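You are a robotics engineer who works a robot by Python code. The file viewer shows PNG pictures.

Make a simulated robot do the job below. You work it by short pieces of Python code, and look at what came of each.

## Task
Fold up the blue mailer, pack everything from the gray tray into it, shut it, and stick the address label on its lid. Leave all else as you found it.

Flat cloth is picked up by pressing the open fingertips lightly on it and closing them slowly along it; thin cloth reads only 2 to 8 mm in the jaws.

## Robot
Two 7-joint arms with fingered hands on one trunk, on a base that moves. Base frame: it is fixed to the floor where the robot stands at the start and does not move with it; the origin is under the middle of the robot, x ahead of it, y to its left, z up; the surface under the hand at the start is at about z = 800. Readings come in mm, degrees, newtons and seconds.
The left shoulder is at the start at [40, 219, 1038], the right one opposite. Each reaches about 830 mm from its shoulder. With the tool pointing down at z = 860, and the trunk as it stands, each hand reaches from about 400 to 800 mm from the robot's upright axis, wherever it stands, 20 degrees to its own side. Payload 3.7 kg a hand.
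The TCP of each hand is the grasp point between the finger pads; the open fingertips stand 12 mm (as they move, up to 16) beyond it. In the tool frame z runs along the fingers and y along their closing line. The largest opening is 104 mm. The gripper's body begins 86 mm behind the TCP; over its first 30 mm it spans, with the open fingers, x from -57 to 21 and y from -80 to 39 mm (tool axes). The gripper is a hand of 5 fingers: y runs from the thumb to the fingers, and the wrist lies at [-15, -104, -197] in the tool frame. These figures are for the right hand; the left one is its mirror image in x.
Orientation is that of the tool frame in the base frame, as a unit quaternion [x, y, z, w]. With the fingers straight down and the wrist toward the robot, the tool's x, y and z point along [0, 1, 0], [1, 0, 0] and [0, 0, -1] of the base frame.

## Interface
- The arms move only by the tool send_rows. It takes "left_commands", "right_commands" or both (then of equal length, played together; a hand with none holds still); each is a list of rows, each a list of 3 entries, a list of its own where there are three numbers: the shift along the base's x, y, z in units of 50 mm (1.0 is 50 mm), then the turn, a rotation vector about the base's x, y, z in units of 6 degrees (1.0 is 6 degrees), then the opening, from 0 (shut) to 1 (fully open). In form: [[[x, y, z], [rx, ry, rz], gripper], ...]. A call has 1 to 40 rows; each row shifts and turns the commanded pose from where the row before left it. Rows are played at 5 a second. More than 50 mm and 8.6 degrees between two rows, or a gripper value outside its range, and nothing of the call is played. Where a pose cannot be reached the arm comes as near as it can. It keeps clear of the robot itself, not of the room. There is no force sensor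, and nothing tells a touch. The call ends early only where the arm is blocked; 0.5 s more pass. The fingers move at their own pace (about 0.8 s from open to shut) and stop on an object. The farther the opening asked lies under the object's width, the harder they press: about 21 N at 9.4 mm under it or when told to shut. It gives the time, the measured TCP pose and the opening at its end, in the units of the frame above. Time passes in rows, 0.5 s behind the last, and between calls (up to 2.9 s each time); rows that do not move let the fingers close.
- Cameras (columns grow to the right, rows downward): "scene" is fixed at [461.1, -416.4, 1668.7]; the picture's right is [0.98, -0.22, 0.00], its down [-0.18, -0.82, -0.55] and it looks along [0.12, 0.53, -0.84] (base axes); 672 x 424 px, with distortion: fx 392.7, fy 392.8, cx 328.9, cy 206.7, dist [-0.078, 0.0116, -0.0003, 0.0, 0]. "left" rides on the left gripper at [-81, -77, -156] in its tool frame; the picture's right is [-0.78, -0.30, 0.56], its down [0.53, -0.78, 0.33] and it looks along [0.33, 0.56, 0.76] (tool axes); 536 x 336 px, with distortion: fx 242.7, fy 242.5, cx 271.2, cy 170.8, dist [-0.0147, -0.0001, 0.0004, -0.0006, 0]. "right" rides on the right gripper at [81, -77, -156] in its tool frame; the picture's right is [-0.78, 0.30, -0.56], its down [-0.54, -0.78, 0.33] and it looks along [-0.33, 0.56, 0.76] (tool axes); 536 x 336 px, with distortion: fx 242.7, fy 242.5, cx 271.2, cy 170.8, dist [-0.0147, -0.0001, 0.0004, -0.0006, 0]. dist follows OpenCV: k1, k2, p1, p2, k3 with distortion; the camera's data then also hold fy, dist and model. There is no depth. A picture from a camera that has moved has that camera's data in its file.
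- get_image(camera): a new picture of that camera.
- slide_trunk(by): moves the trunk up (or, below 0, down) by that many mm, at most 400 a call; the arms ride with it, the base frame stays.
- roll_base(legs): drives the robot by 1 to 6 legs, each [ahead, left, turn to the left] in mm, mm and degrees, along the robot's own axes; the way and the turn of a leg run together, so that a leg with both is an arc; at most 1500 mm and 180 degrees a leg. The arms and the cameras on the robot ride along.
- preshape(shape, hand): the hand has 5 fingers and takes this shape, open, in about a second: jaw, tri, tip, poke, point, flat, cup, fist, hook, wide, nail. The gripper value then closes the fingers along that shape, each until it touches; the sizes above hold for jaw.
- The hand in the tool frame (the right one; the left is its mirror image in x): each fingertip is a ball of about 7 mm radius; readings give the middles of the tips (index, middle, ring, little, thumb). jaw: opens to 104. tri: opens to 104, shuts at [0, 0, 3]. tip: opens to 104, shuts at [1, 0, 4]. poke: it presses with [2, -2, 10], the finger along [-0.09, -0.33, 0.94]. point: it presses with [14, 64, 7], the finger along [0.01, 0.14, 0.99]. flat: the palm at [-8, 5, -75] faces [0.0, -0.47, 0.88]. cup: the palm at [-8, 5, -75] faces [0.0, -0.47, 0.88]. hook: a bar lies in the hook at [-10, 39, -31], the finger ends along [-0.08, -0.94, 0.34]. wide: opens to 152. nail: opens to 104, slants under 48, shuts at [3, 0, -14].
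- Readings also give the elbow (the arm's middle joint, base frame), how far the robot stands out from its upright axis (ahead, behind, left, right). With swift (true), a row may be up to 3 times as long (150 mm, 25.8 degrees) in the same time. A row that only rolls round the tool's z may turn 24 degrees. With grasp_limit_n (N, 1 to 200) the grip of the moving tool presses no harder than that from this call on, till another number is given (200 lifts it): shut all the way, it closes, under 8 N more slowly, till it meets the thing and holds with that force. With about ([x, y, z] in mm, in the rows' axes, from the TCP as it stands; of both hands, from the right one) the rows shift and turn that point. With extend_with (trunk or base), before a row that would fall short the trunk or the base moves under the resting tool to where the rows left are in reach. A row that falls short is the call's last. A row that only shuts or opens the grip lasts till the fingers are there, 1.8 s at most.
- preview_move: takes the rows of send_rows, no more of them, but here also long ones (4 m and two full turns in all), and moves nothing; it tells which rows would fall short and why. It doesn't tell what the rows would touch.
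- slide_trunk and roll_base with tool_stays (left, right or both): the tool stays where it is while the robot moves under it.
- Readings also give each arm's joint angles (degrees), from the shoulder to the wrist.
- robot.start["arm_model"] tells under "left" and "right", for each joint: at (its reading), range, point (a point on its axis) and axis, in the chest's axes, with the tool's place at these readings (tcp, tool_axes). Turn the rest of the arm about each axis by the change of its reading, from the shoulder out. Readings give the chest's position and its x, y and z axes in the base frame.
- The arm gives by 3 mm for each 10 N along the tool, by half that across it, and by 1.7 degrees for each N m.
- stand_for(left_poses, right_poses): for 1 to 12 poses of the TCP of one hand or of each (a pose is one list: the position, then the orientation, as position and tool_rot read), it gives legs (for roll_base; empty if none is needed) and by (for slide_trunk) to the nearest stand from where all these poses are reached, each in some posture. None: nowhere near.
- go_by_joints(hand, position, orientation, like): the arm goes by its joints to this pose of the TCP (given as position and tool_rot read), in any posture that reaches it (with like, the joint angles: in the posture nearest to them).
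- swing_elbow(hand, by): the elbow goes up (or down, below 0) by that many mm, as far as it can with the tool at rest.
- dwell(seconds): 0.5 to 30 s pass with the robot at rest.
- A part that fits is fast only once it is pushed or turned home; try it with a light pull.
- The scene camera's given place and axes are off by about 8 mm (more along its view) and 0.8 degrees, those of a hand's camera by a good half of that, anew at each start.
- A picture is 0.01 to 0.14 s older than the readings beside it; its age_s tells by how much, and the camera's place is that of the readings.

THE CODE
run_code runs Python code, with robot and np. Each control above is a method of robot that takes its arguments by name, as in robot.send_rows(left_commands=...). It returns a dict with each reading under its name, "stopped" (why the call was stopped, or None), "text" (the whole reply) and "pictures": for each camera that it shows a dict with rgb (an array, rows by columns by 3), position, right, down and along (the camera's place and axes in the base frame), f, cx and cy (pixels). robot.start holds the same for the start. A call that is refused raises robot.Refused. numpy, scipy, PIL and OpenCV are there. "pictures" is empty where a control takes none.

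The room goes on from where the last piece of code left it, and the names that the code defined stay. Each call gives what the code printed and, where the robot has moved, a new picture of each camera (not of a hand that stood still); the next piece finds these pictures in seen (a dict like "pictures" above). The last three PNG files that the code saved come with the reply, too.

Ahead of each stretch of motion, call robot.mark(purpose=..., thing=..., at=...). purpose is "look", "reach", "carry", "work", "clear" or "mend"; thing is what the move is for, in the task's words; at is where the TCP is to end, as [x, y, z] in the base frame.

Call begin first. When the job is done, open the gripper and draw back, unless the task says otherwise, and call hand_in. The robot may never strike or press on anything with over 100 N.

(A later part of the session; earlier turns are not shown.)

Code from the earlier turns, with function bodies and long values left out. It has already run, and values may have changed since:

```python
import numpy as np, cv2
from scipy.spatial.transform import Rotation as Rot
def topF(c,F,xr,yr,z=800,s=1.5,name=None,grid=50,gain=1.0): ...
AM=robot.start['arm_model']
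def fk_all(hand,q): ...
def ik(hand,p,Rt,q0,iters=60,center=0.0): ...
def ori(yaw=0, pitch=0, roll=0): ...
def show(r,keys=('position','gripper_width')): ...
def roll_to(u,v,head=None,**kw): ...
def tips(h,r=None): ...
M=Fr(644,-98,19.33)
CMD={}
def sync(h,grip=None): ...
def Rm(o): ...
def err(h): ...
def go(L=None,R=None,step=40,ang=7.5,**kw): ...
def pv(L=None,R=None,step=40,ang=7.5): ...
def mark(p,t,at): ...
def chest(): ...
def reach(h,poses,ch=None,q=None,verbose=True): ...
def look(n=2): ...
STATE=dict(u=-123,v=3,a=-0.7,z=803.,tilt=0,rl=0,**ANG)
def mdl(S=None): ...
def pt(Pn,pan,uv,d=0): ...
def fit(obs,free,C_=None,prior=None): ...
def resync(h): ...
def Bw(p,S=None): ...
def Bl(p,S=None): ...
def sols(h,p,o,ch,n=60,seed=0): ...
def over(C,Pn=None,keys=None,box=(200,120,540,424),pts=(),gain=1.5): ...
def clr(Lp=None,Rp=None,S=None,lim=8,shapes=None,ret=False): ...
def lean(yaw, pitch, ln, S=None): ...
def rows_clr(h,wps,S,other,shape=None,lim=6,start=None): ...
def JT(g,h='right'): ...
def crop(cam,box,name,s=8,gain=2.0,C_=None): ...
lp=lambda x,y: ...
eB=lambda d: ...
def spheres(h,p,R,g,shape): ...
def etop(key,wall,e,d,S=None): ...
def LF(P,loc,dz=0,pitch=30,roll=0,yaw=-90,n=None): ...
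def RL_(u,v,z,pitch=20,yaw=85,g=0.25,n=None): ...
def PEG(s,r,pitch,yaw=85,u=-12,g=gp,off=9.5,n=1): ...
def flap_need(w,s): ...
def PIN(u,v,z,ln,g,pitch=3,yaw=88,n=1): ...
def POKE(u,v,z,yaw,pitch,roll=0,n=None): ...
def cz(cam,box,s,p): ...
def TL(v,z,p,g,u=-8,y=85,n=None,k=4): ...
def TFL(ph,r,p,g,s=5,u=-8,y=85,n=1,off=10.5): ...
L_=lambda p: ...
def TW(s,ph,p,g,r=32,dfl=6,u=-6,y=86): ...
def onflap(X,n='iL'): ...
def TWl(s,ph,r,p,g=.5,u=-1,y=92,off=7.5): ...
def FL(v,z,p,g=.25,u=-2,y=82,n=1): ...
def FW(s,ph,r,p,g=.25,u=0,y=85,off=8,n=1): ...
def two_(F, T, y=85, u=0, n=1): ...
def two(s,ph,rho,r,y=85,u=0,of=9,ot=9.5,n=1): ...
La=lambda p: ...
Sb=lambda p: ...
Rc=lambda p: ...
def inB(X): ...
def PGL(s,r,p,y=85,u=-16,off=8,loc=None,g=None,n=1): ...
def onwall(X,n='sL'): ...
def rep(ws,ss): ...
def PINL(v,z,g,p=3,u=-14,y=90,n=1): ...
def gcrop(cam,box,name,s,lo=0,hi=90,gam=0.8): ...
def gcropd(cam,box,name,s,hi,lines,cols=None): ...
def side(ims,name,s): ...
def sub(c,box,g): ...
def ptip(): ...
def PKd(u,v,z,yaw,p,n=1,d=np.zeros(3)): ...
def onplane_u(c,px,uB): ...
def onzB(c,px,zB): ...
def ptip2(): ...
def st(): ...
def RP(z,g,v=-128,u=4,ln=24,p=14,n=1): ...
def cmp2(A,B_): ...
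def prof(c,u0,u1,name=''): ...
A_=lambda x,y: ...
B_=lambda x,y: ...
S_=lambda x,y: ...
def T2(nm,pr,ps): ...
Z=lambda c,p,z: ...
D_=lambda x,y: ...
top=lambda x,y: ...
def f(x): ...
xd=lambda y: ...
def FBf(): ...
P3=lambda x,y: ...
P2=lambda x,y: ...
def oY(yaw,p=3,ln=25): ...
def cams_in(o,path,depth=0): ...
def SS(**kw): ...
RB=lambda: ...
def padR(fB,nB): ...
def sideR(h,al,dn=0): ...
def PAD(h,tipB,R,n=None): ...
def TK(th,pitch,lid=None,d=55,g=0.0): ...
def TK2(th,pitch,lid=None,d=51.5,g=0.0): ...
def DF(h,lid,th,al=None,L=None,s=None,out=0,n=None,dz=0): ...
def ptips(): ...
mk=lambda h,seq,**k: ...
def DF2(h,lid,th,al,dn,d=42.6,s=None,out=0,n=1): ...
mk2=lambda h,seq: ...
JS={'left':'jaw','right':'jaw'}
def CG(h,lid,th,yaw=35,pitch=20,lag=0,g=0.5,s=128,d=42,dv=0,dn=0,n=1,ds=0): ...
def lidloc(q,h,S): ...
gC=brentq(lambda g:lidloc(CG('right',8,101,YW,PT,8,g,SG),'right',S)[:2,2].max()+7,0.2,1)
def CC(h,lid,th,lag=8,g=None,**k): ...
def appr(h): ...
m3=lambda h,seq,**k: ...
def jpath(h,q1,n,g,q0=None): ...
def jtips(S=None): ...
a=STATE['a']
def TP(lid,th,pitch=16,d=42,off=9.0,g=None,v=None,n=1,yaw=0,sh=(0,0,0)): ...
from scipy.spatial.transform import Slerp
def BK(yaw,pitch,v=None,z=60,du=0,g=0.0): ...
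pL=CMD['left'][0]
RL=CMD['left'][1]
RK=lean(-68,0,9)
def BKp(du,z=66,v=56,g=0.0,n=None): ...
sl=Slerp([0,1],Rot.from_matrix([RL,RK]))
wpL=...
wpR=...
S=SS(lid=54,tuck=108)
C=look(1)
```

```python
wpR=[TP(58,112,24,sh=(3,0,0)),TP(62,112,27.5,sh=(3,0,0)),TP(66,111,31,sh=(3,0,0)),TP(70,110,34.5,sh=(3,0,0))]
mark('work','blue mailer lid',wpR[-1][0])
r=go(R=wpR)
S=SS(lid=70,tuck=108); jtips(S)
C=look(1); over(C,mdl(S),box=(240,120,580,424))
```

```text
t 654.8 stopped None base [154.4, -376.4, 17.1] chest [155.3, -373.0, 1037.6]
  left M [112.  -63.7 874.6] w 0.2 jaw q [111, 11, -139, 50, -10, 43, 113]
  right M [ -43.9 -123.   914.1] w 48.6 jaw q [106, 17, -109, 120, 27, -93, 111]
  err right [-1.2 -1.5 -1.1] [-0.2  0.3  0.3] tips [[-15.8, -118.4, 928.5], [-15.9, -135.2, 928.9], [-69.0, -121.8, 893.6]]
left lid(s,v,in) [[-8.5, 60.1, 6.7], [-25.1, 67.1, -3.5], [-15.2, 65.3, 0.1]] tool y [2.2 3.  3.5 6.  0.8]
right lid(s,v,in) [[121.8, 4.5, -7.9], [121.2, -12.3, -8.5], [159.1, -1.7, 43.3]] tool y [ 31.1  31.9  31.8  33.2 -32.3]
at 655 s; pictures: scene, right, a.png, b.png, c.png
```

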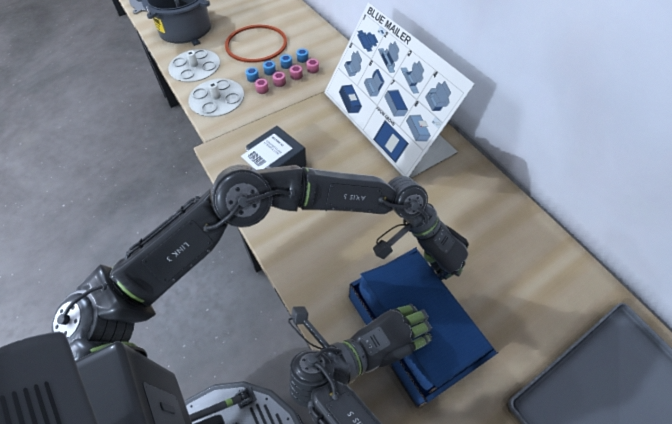

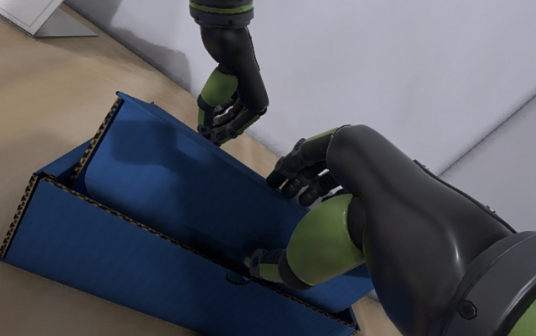

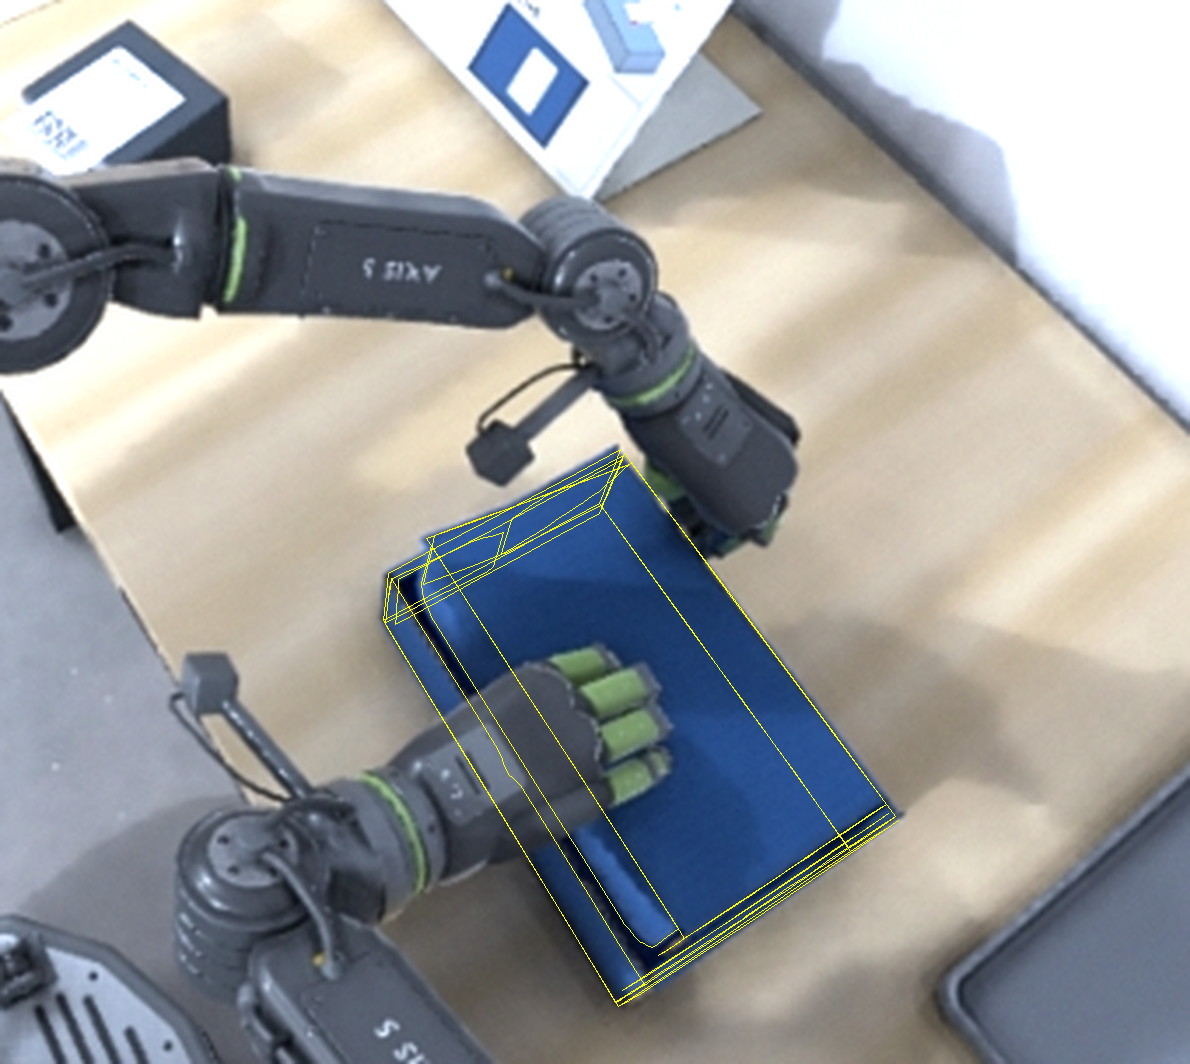

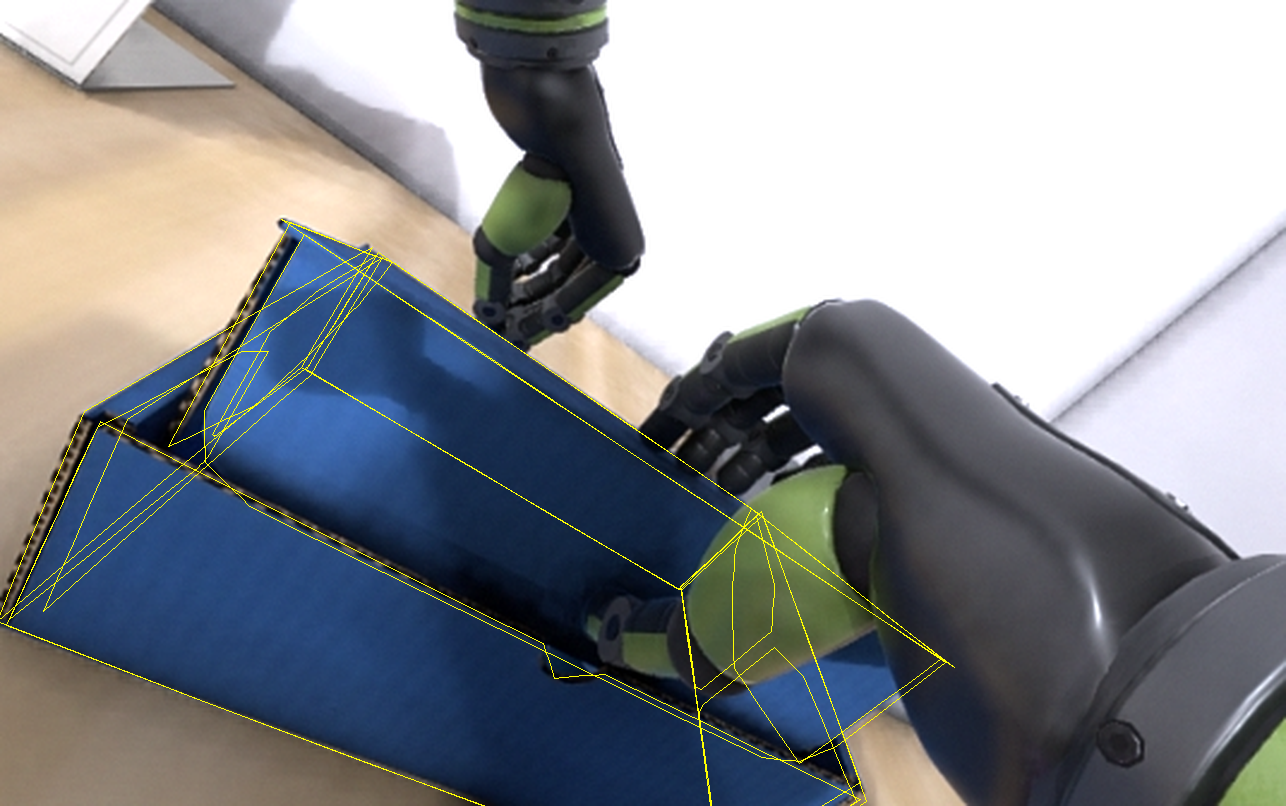

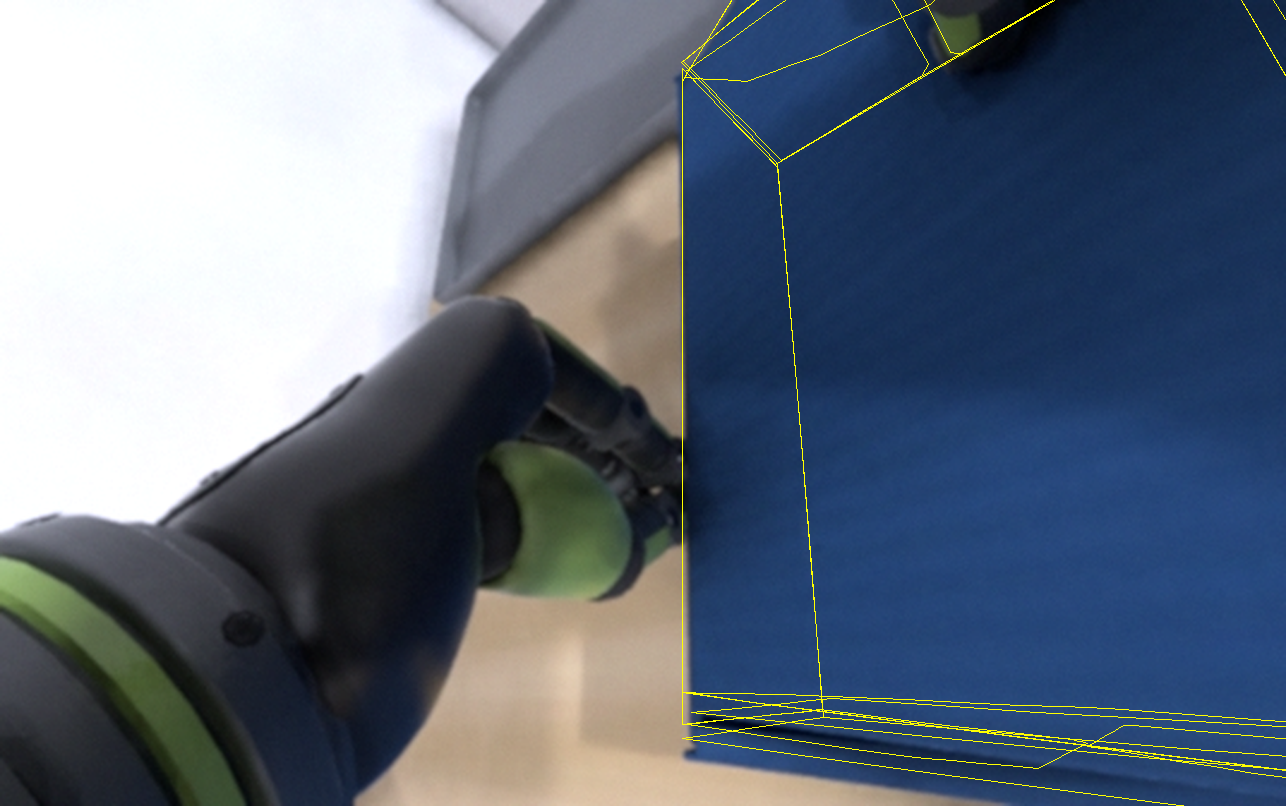

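```python
def LP(lid,s,pitch,off=8.3,v=5,g=None,n=1):
    g=gC if g is None else g
    R=ori(STATE['a'],pitch); T=pt(mdl(SS(lid=lid)),'lid',(163+s,v),-off)
    return (T-R@np.array([6,31,4.]),R,g,n)
wpR=[LP(70.5,126,27),LP(72,132,20),LP(76,137,15),LP(81,140,12),LP(86,141,10),LP(90,141,9)]
for q,l in zip(wpR,(70.5,72,76,81,86,90)): clr(None,q,SS(lid=l,tuck=102-(l-70)*0.6),10,JS)
r=go(R=wpR)
S=SS(lid=90,tuck=90); jtips(S); print(r['right_fingertips'])
C=look(2); over(C,mdl(S),box=(240,120,580,424))
```

```text
LR 72 cam/palm | r:lid index-2,middle-2,ring1 | r:tuck thumb-0
LR 71 cam/palm | r:lid index-2,middle-2,ring1 | r:tuck thumb10
LR 72 cam/palm | r:lid index-2,middle-2,ring2
LR 74 cam/palm | r:lid index-2,middle-2,ring2
LR 76 cam/palm | r:lid index-2,middle-2,ring2
LR 79 cam/palm | r:lid index-2,middle-2,ring2
t 656.5 stopped None base [154.3, -376.4, 17.1] chest [156.6, -371.4, 1038.3]
  left M [111.1 -61.5 872.6] w 0.2 jaw q [111, 11, -139, 50, -11, 43, 113]
  right M [ -75.1 -121.6  888. ] w 47.4 jaw q [104, 20, -99, 115, 54, -86, 99]
  err right [ 1.8 -0.9  0.9] [-0.2 -0.3  0. ] tips [[-43.5, -117.4, 889.4], [-45.3, -134.6, 889.1], [-105.9, -119.9, 880.1]]
left lid(s,v,in) [[-4.9, 65.4, 9.8], [-24.3, 68.7, 7.8], [-14.3, 65.0, 6.0]] tool y [-0.6  3.6  3.5  6.   3.5]
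right lid(s,v,in) [[139.1, 4.1, -9.7], [140.0, -13.2, -9.4], [201.1, -1.8, 0.1]] tool y [ 31.1  30.2  31.6  33.2 -31.7]
[[5.9, 31.1, 3.7], [-11.4, 30.2, 3.9], [-28.9, 31.6, 0.6], [-43.8, 33.2, -11.9], [0.1, -31.7, 2.8]]
at 657 s; pictures: scene, right, a.png, b.png, c.png
```

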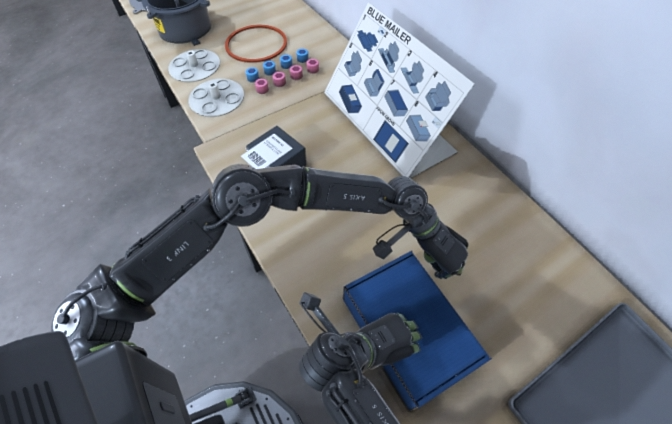

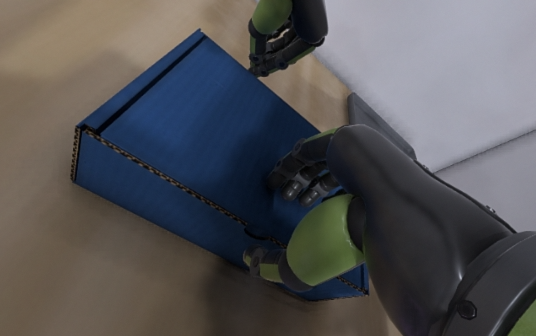

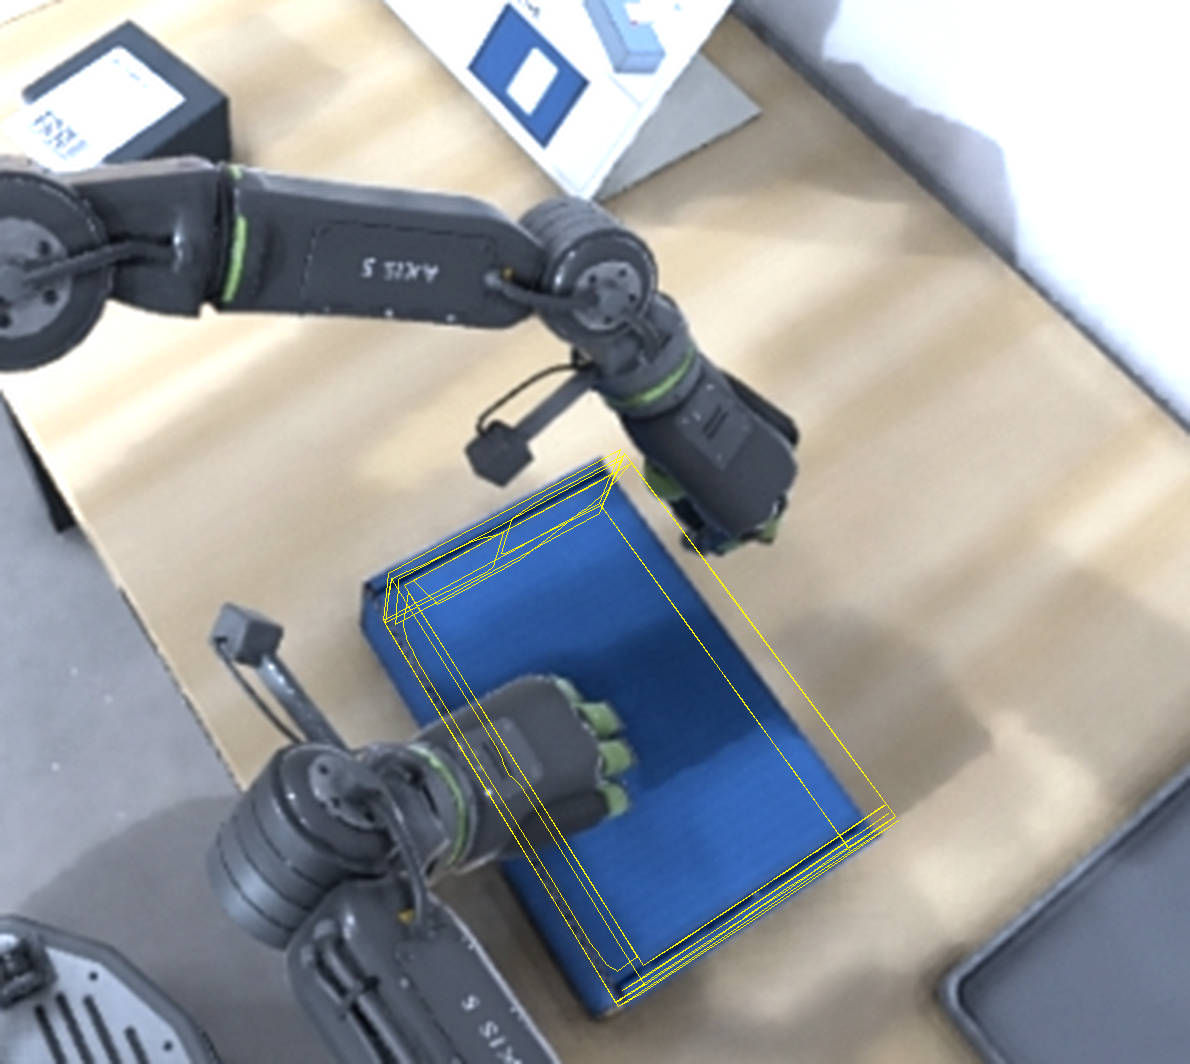

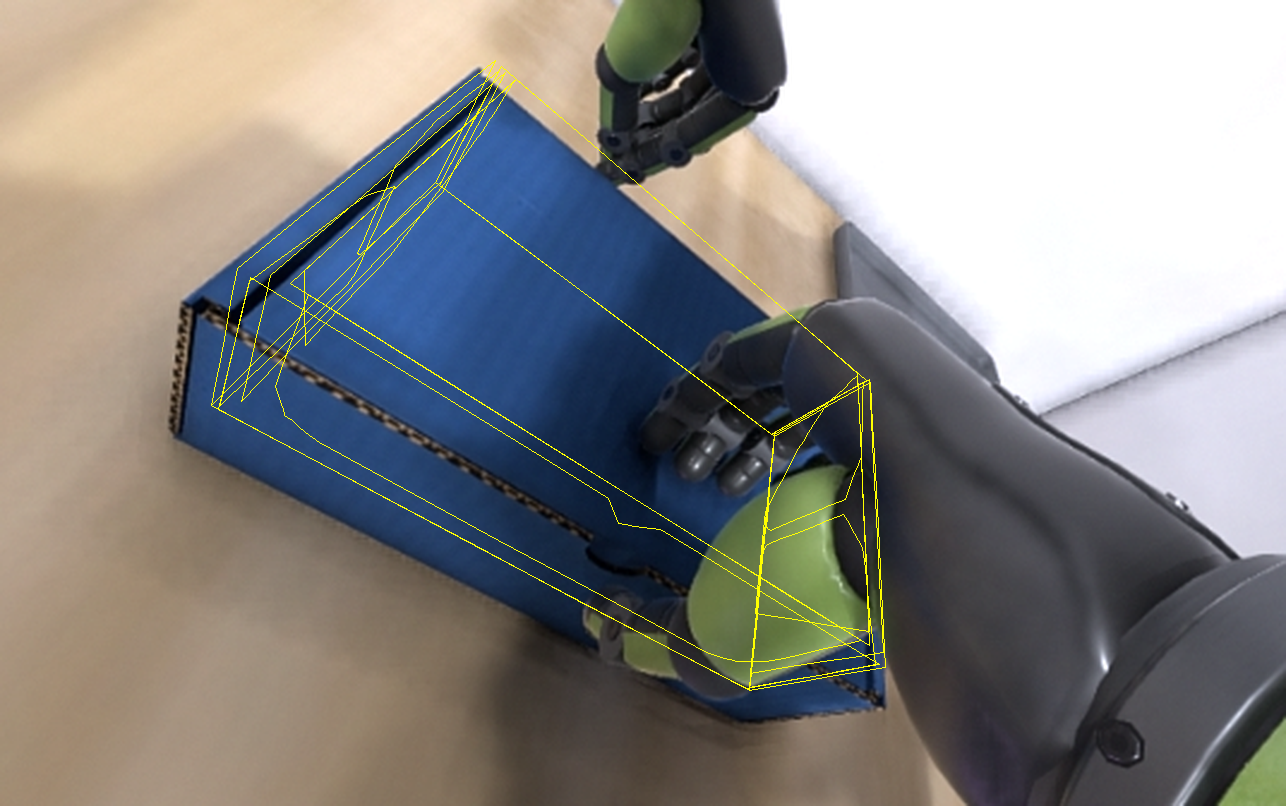

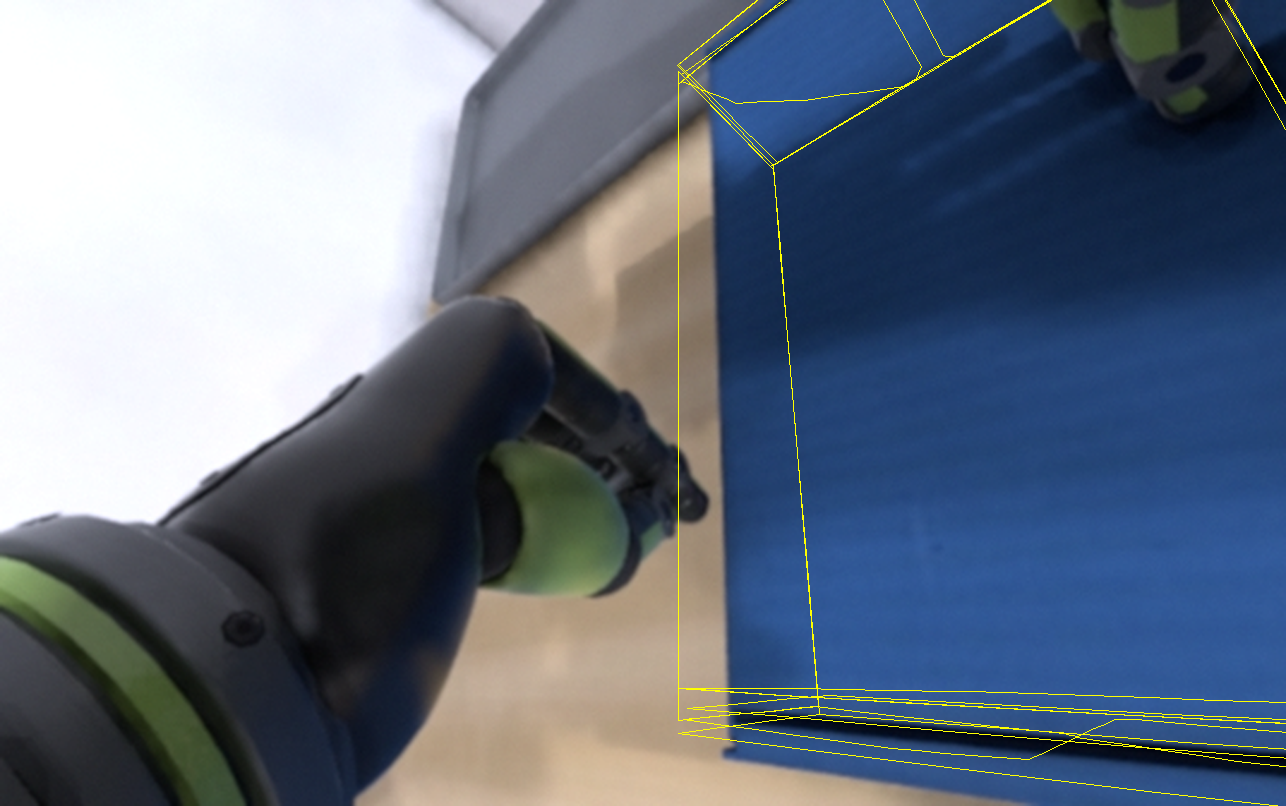

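```python
STATE.update(lid=89,tuck=90,u=-6)
r=go(R=[(CMD['right'][0]+[0,0,-4.5],None,gC,2)])
print(r['right_fingertips'])
r=robot.dwell(seconds=2); show(r); print(M.l(tips('right')).round(1))
C=look(2)
crop('right',(50,10,400,320),'a.png',3,1.6,C)
```

```text
t 657.9 stopped None base [154.3, -376.4, 17.1] chest [155.9, -373.6, 1038.6]
  left M [110.8 -61.3 872.7] w 0.2 jaw q [111, 11, -139, 50, -10, 43, 113]
  right M [ -78.  -120.8  883.2] w 47.8 jaw q [104, 20, -100, 115, 54, -86, 100]
  err right [-1.1 -0.1  0.6] [-0.2 -0.3  0.3] tips [[-46.4, -116.4, 884.6], [-49.5, -132.9, 885.3], [-108.8, -119.2, 875.3]]
[[5.9, 31.1, 3.7], [-10.7, 29.0, 2.7], [-28.9, 31.6, 0.6], [-43.8, 33.2, -11.9], [0.1, -31.7, 2.8]]
t 660.0 stopped None base [154.3, -376.4, 17.1] chest [155.7, -373.9, 1038.6]
  left M [110.8 -61.5 872.7] w 0.2 jaw q [111, 11, -139, 50, -10, 43, 113]
  right M [ -76.8 -121.9  885.2] w 47.7 jaw q [104, 20, -100, 115, 54, -86, 100]
[[ -45.2 -117.7  886.6]
 [ -46.4 -134.7  886.7]
 [ -47.1 -152.4  889.9]
 [ -48.4 -167.2  902.6]
 [-107.5 -120.1  877.3]]
at 660 s; pictures: scene, a.png
```

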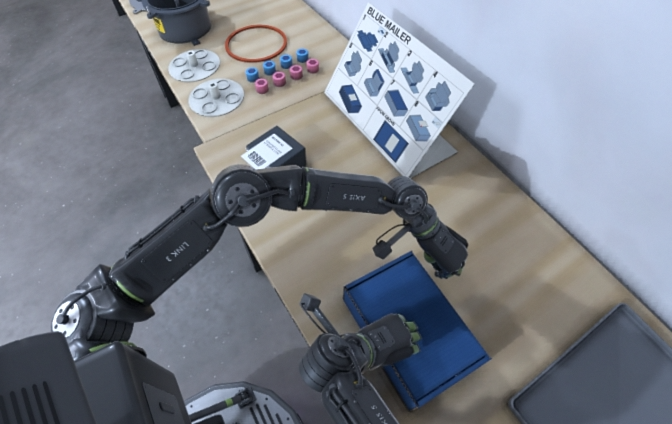

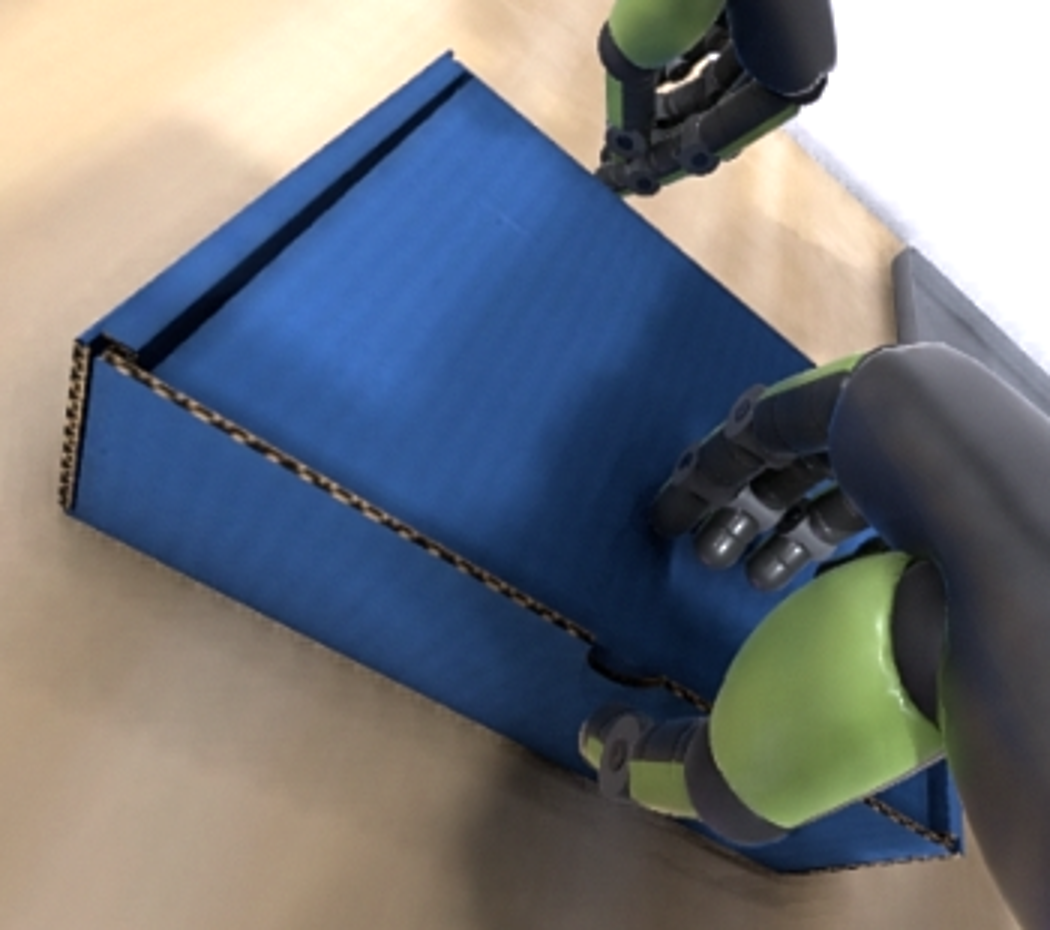

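```python
LC=np.array([[-99.4,386],[-112.4,462],[-4.5,485.5],[12.5,410]]); LFm=(LC[0]+LC[1])/2; LBm=(LC[2]+LC[3])/2
ly=np.degrees(np.arctan2(*(LBm-LFm)[::-1])); print(LFm,ly)
ld=np.array([np.cos(np.radians(ly)),np.sin(np.radians(ly)),0])
pG=np.r_[LFm,872]+13*ld
for yw in (12,0,-10):
    for pi in (72,):
        print('pick',yw,pi); clr((pG,ori(yw,pi),0.3),None,STATE,25,JS)
        for s_ in sols('left',pG,ori(yw,pi),chest()[0],n=25)[::5]: print('   ',s_[0].round(),s_[1].round(),round(s_[2]))
        pp=Bw([-40,-18,115]); print('place'); clr((pp,ori(a+yw-ly,pi),0.0),None,STATE,25,JS)
        _=reach('left',[(pG,ori(yw,pi)),(pp,ori(a+yw-ly,pi))],q=[40,60,-60,100,-40,-40,60])
```

```text
[-105.9  424. ] 12.194411095004114
pick 12 72
LR 348 cam/cam | l:DISP -8 thumb
    [-13.  24.  38. 106. 123. -14. -90.] [-560.  260.  758.] 38
    [ -22.   36.   31.  106. -148.  -10. -170.] [-591.  314.  800.] 2
    [  8.   5.  56. 106. -92.  43. 106.] [-459.  164.  730.] 28
place
LR -31 palm/thenar | l:f thenar16,thumbP19 | l:lid thenar11,thumbP12,thumb14 | l:tuck thenar13,thumbP14,thumb22
left [-93, 427, 872]  [5, 98, -58, 107, -69, -77, 161] ok 0 0 elb [-483, 433, 1068] wr [-311, 396, 834]
left [-47, -140, 918]  [29, 10, -62, 113, -67, -67, 70] ok 0 0 elb [-341, 148, 768] wr [-266, -113, 879]
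pick 0 72
LR 382 cam/cam | l:DISP -8 thumb
    [-10.  27.  42.  98. 127. -32. -88.] [-546.  277.  765.] 37
    [ -38.   59.   25.   98. -126.  -32. -170.] [-594.  397.  907.] 2
    [ 163.  145. -144.   98.  -29.   25.   75.] [-573.  311.  793.] 2
place
LR -27 palm/thenar | l:f thenar16,thumbP19 | l:lid thenar11,thumbP12,thumb14 | l:tuck thenar12,thumbP14,thumb22
left [-93, 427, 872]  [93, 101, -133, 102, -90, -59, 170] ERR 9 3 elb [-538, 433, 1023] wr [-313, 423, 835]
left [-47, -140, 918]  [63, 25, -95, 118, -49, -83, 95] ok 0 0 elb [-238, 224, 903] wr [-255, -68, 879]
pick -10 72
LR 412 cam/cam | l:DISP -8 thumb
    [ -8.  33.  42.  89. 133. -44. -89.] [-534.  302.  780.] 31
    [ -50.   76.   22.   89. -121.  -51. -161.] [-556.  429.  980.] 11
    [  0.  26.  49.  89. -62.  53.  99.] [-499.  270.  760.] 49
    [-52. 114. -22.  89. 104.  92.  13.] [-404.  411. 1102.] 14
place
LR -30 palm/thenar | l:f thenar16,thumbP19 | l:lid thenar10,thumbP12,thumb14 | l:tuck thenar11,thumbP14,thumb23
left [-93, 427, 872]  [64, 98, -109, 103, -90, -64, 170] ERR 32 9 elb [-517, 435, 1045] wr [-312, 417, 835]
left [-47, -140, 918]  [55, 32, -85, 119, -53, -63, 98] ok 0 0 elb [-269, 259, 880] wr [-239, -33, 879]
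at 660 s; pictures: none, as the robot has not moved
```

```python
RNG=np.array(AM['left']['range'])
def reachS(h,poses,st_,q):
    U,V,Hd,Zc=st_; Cc=Rot.from_euler('z',Hd,degrees=True).as_matrix(); c0=np.array([U,V,Zc]); q=np.array(q,float); out=[]
    for p,o in poses:
        x0,R0_,_,_=fk_all(h,q); p_=Cc.T@(np.array(p,float)-c0); Rt=Cc.T@Rm(o); rv=Rot.from_matrix(Rt@R0_.T).as_rotvec()
        for s in np.linspace(0.25,1,4): q,e,er,pts=ik(h,x0+(p_-x0)*s,Rot.from_rotvec(rv*s).as_matrix()@R0_,q,center=0.02,iters=20)
        out.append((q.copy(),e+er,np.minimum(q-RNG[:,0],RNG[:,1]-q).min(),Cc@pts[3]+c0))
    return out
res=[]
for U in (-600,-660,-720):
  for V in (-40,40,120):
    for Hd in (0,15):
      for yw in (12,-5):
        st_=(U,V,Hd,1035); pp=Bw([-40,-18,115])
        o=reachS('left',[(pp,ori(a+yw-ly,72)),(pG,ori(yw,72))],st_,[45,25,-70,105,-50,-65,85])
        o2=reachS('right',[(Bw([40,-18,88]),ori(a+60,25))],st_,[90,20,-90,90,60,-40,40])
        if max(o[0][1],o[1][1],o2[0][1])<2: res.append((min(o[0][2],o[1][2]),st_,yw,o[0][0].round().astype(int).tolist(),o[1][0].round().astype(int).tolist(),o[0][3].round().tolist(),o[1][3].round().tolist(),round(o2[0][0][3])))
for r_ in sorted(res,key=lambda t:-t[0])[:12]: print(round(r_[0]),*r_[1:])
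```

```text
23 (-600, -40, 0, 1035) 12 [42, 0, -68, 95, -64, -69, 78] [2, 83, -37, 109, -68, -61, 142] [-345.0, 160.0, 804.0] [-543.0, 491.0, 985.0] 74
22 (-660, -40, 0, 1035) 12 [48, -1, -66, 82, -62, -63, 85] [14, 71, -36, 98, -70, -48, 137] [-382.0, 152.0, 829.0] [-578.0, 474.0, 928.0] 49
19 (-600, 40, 0, 1035) -5 [46, -2, -71, 88, -60, -54, 86] [8, 82, -43, 111, -82, -54, 153] [-328.0, 227.0, 822.0] [-539.0, 571.0, 982.0] 70
19 (-660, 40, 0, 1035) -5 [52, -4, -69, 75, -61, -47, 95] [17, 71, -40, 100, -86, -41, 153] [-369.0, 215.0, 847.0] [-573.0, 553.0, 929.0] 43
10 (-600, -40, 15, 1035) 12 [44, -13, -75, 82, -64, -62, 84] [26, 57, -43, 99, -75, -37, 131] [-387.0, 148.0, 821.0] [-595.0, 455.0, 877.0] 91
9 (-600, 40, 0, 1035) 12 [45, -14, -71, 78, -66, -71, 82] [7, 73, -39, 118, -64, -63, 123] [-341.0, 166.0, 826.0] [-533.0, 559.0, 936.0] 70
8 (-660, 40, 0, 1035) 12 [52, -15, -69, 65, -65, -65, 90] [18, 64, -40, 107, -64, -53, 120] [-381.0, 156.0, 855.0] [-560.0, 537.0, 897.0] 43
7 (-600, 120, 0, 1035) -5 [50, -16, -73, 70, -63, -55, 92] [13, 73, -46, 119, -75, -53, 132] [-329.0, 230.0, 848.0] [-523.0, 637.0, 934.0] 60
6 (-600, 40, 15, 1035) -5 [48, -17, -77, 75, -63, -46, 94] [28, 57, -47, 101, -94, -29, 152] [-373.0, 213.0, 840.0] [-591.0, 537.0, 880.0] 86
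6 (-660, -40, 15, 1035) 12 [51, -17, -73, 67, -64, -56, 93] [36, 48, -46, 87, -78, -32, 132] [-424.0, 133.0, 853.0] [-600.0, 436.0, 863.0] 72
4 (-660, 120, 0, 1035) -5 [56, -19, -72, 54, -66, -49, 104] [21, 63, -45, 108, -74, -43, 131] [-374.0, 215.0, 879.0] [-552.0, 616.0, 897.0] 25
2 (-660, 40, 15, 1035) -5 [58, -21, -80, 58, -63, -44, 110] [43, 51, -60, 88, -94, -30, 156] [-406.0, 198.0, 887.0] [-591.0, 528.0, 888.0] 66
at 660 s; pictures: none, as the robot has not moved
```

```python
pL=CMD['left'][0]; pR=CMD['right'][0]
oMid=ori(-22,52)
sl=Slerp([0,1],Rot.from_matrix([CMD['left'][1],oMid]))
wpL=[(pL+RB()@[0,25,25],sl(0.04).as_matrix(),0.1),([70,80,955],sl(0.4).as_matrix(),0.3),([-40,215,965],oMid,0.45)]
wpR=[(pR+[0,0,30],None,gC,2),(Bw([30,-150,165]),ori(a+35,18),gC)]
rows_clr('left',wpL,STATE,CMD['right'],lim=12); pv(L=wpL,R=wpR,step=48,ang=8.2)
```

```text
0 
1 
2 
3 
4 
5 
6 
7 
8 
9 
10 
9 every row is in reach
left fingertips at the last pose, as now bent (base frame): [[537.0, 87.0, 963.0], [541.0, 104.0, 966.0], [539.0, 119.0, 967.0], [531.0, 135.0, 977.0], [537.0, 94.0, 973.0]]
right fingertips at the last pose, as now bent (base frame): [[765.0, -325.0, 973.0], [779.0, -336.0, 973.0], [791.0, -347.0, 977.0], [802.0, -358.0, 989.0], [732.0, -376.0, 954.0]]
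at 660 s; pictures: scene
```

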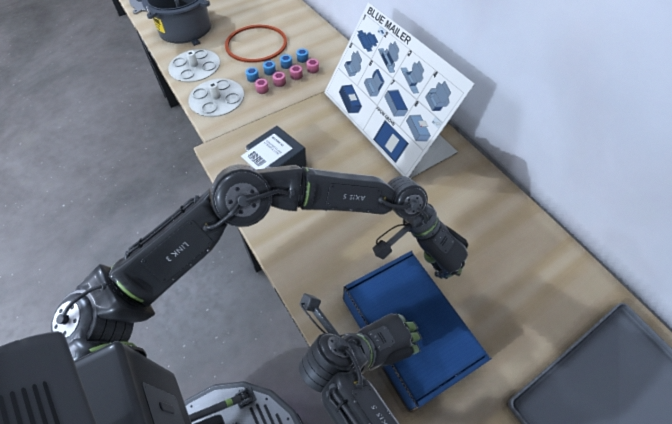

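```python
wpR=[(pR+[0,0,30],None,gC,2),(Bw([100,-230,172]),ori(a+40,18),gC,7)]
mark('clear','blue mailer',wpR[-1][0])
r=go(L=wpL,R=wpR,step=48,ang=8.2)
C=look(2); over(C,box=(240,120,580,424))
```

```text
t 663.2 stopped None base [154.3, -376.4, 17.1] chest [153.5, -371.9, 1038.7]
  left M [-40.4 217.2 963.6] w 47.0 jaw q [141, 100, -143, 122, 17, -7, 65]
  right M [  83.3 -361.   971.6] w 48.1 jaw q [98, 49, -86, 72, 110, -48, -21]
  err left [-0.4  2.2 -1.4] [ 0.5 -0.1 -0.1] tips [[-22.4, 203.1, 984.7], [-16.5, 219.2, 984.9], [-55.4, 224.1, 937.4]]
  err right [ 1.7 -1.8 -2.9] [ 0.4 -0.2 -0.2] tips [[104.4, -337.9, 977.9], [114.8, -351.3, 978.6], [59.8, -378.4, 959.0]]
at 663 s; pictures: scene, right, left, a.png, b.png, c.png
```

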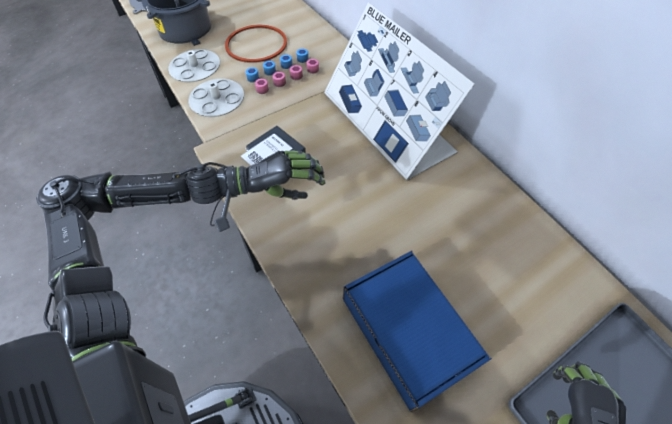

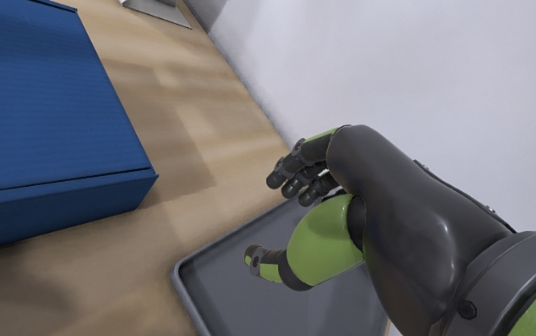

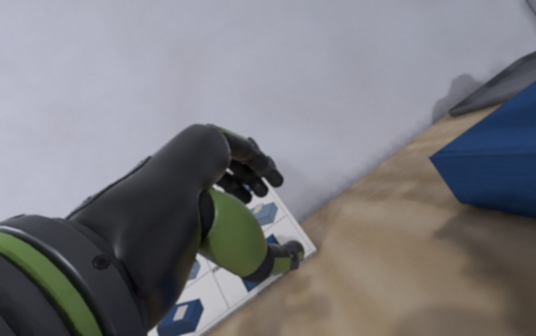

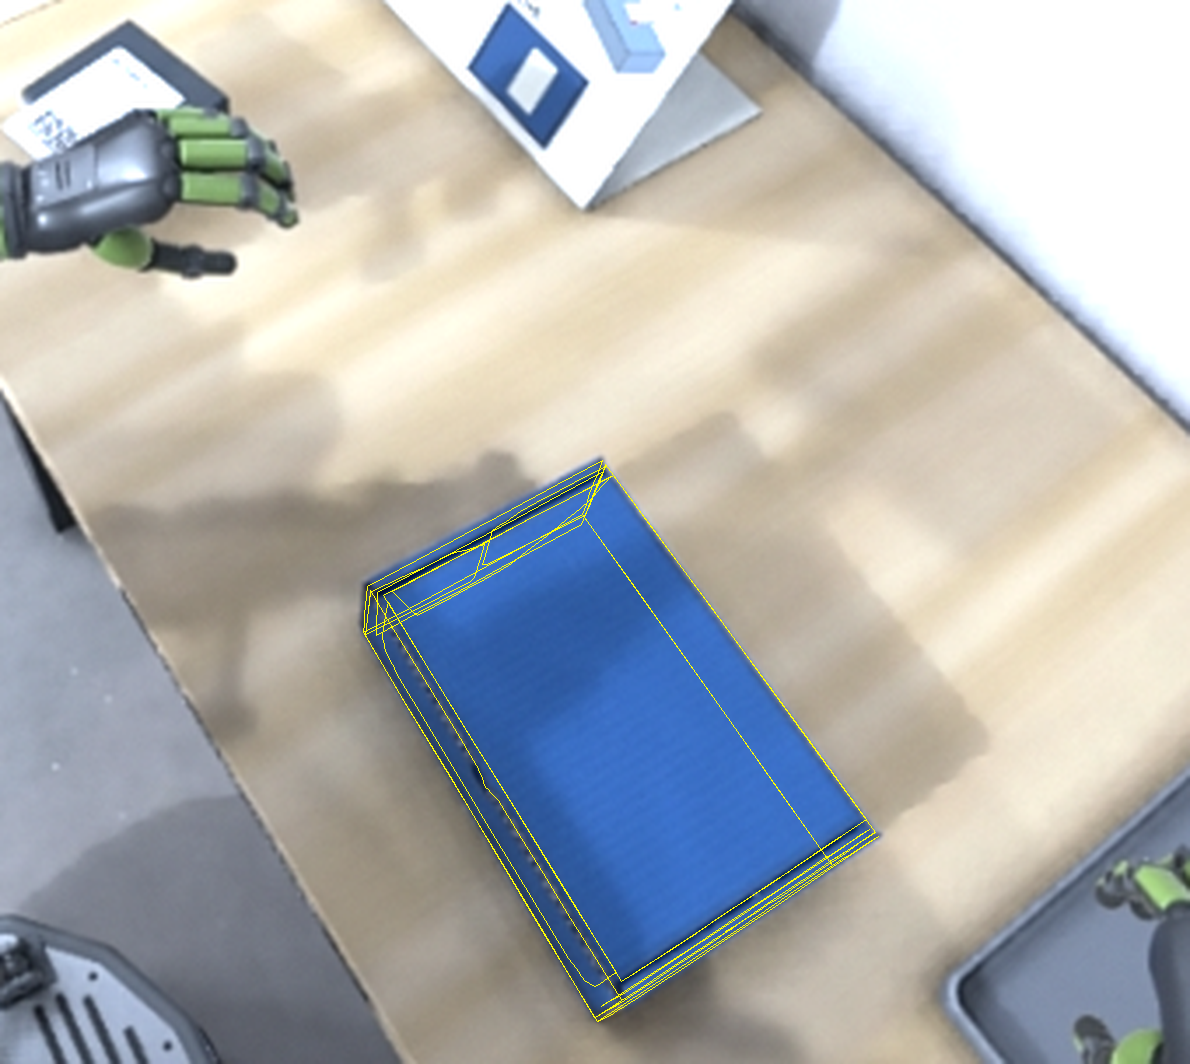

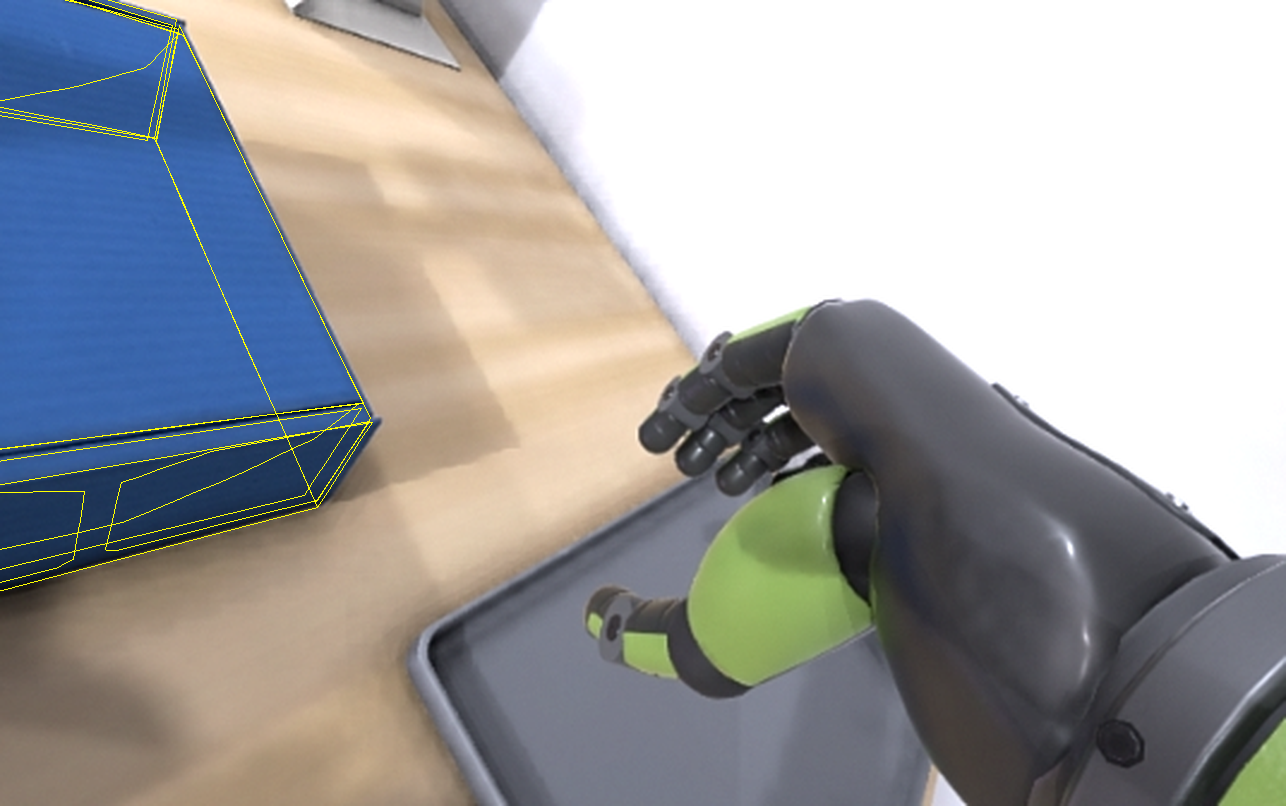

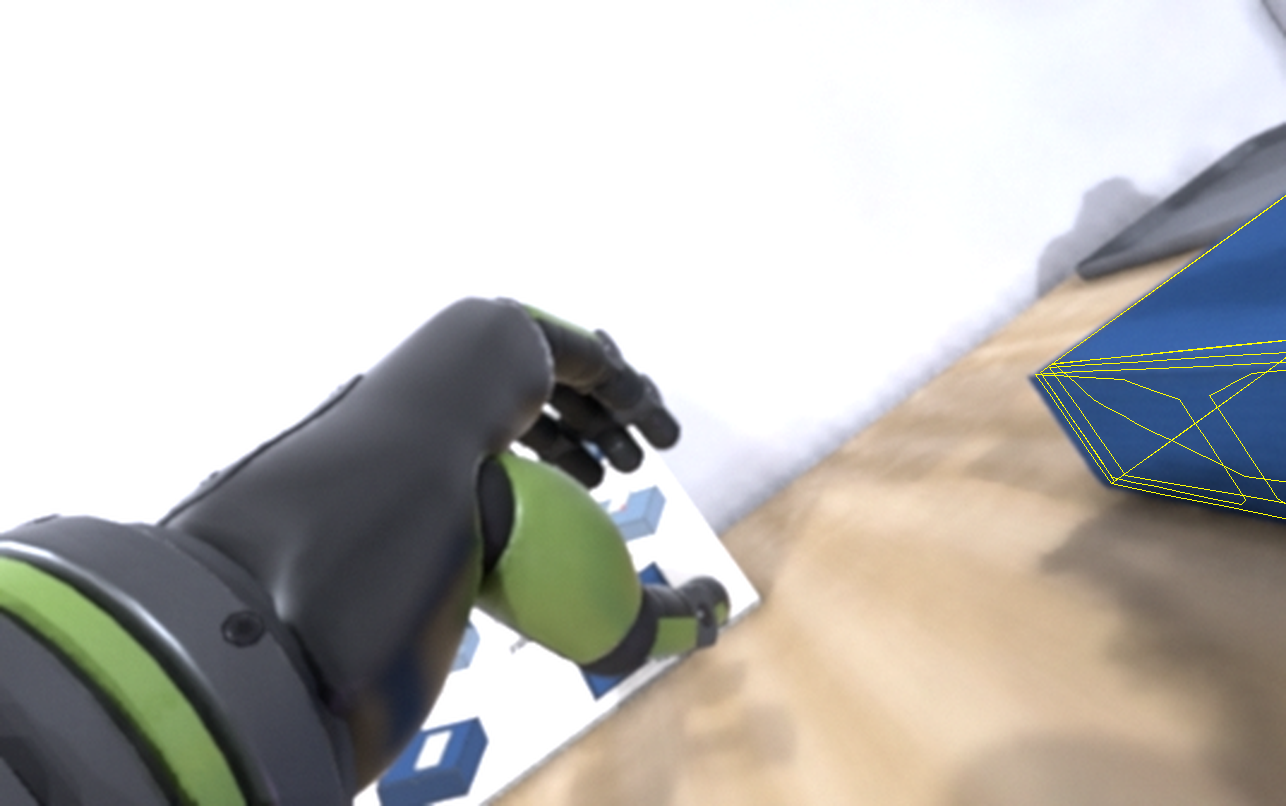

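```python
fit([('scene','base',(-85.5,-131.5),(597,1021)),('scene','sL',(-85.5,210),(366,584)),('scene','sL',(85.5,210),(602,459)),('scene','sR',(85.5,-210),(877,835)),('right','sR',(85.5,-210),(378,421)),('right','sL',(85.5,210),(182,21)),('right','base',(85.5,-131.5),(319,507)),('left','sL',(85.5,210),(1033,376)),('left','base',(85.5,131.5),(1110,485))],['u','v','a'])
a=STATE['a']
mark('reach','address label',pG)
r=roll_to(-635,-25,M.a)
for h in ('left','right'):
    sync(h); resync(h); print(h,CMD[h][0].round(1),err(h))
C=look(3)
topF(C['scene'],M,(-160,80),(330,540),z=872,s=4,name='a.png',grid=20,gain=1.0)
crop('left',(0,0,536,336),'b.png',2,1.1,C)
```

```text
{'u': -4.5, 'v': -124.1, 'a': -3.2} res [0.5 0.8 0.6 0.8 1.5 1.  0.5 1.  1.1]
t 665.0 stopped None base [52.9, -331.8, 19.5] chest [51.7, -327.9, 1040.2]
  left M [-133.3  312.2  963.6] w 47.0 jaw q [141, 100, -143, 122, 16, -7, 65]
  right M [  12.  -259.1  971.7] w 48.1 jaw q [98, 49, -86, 72, 110, -48, -22]
robot M [-635.2  -25.     0. ] 0.1700000000000017
left [-134.2  312.3  964.3] (array([ 1. , -0.1, -0.7]), array([0., 0., 0.]))
right [  11.9 -258.5  971.9] (array([ 0.2, -0.5, -0.2]), array([0., 0., 0.]))
at 665 s; pictures: scene, right, left, a.png, b.png
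```

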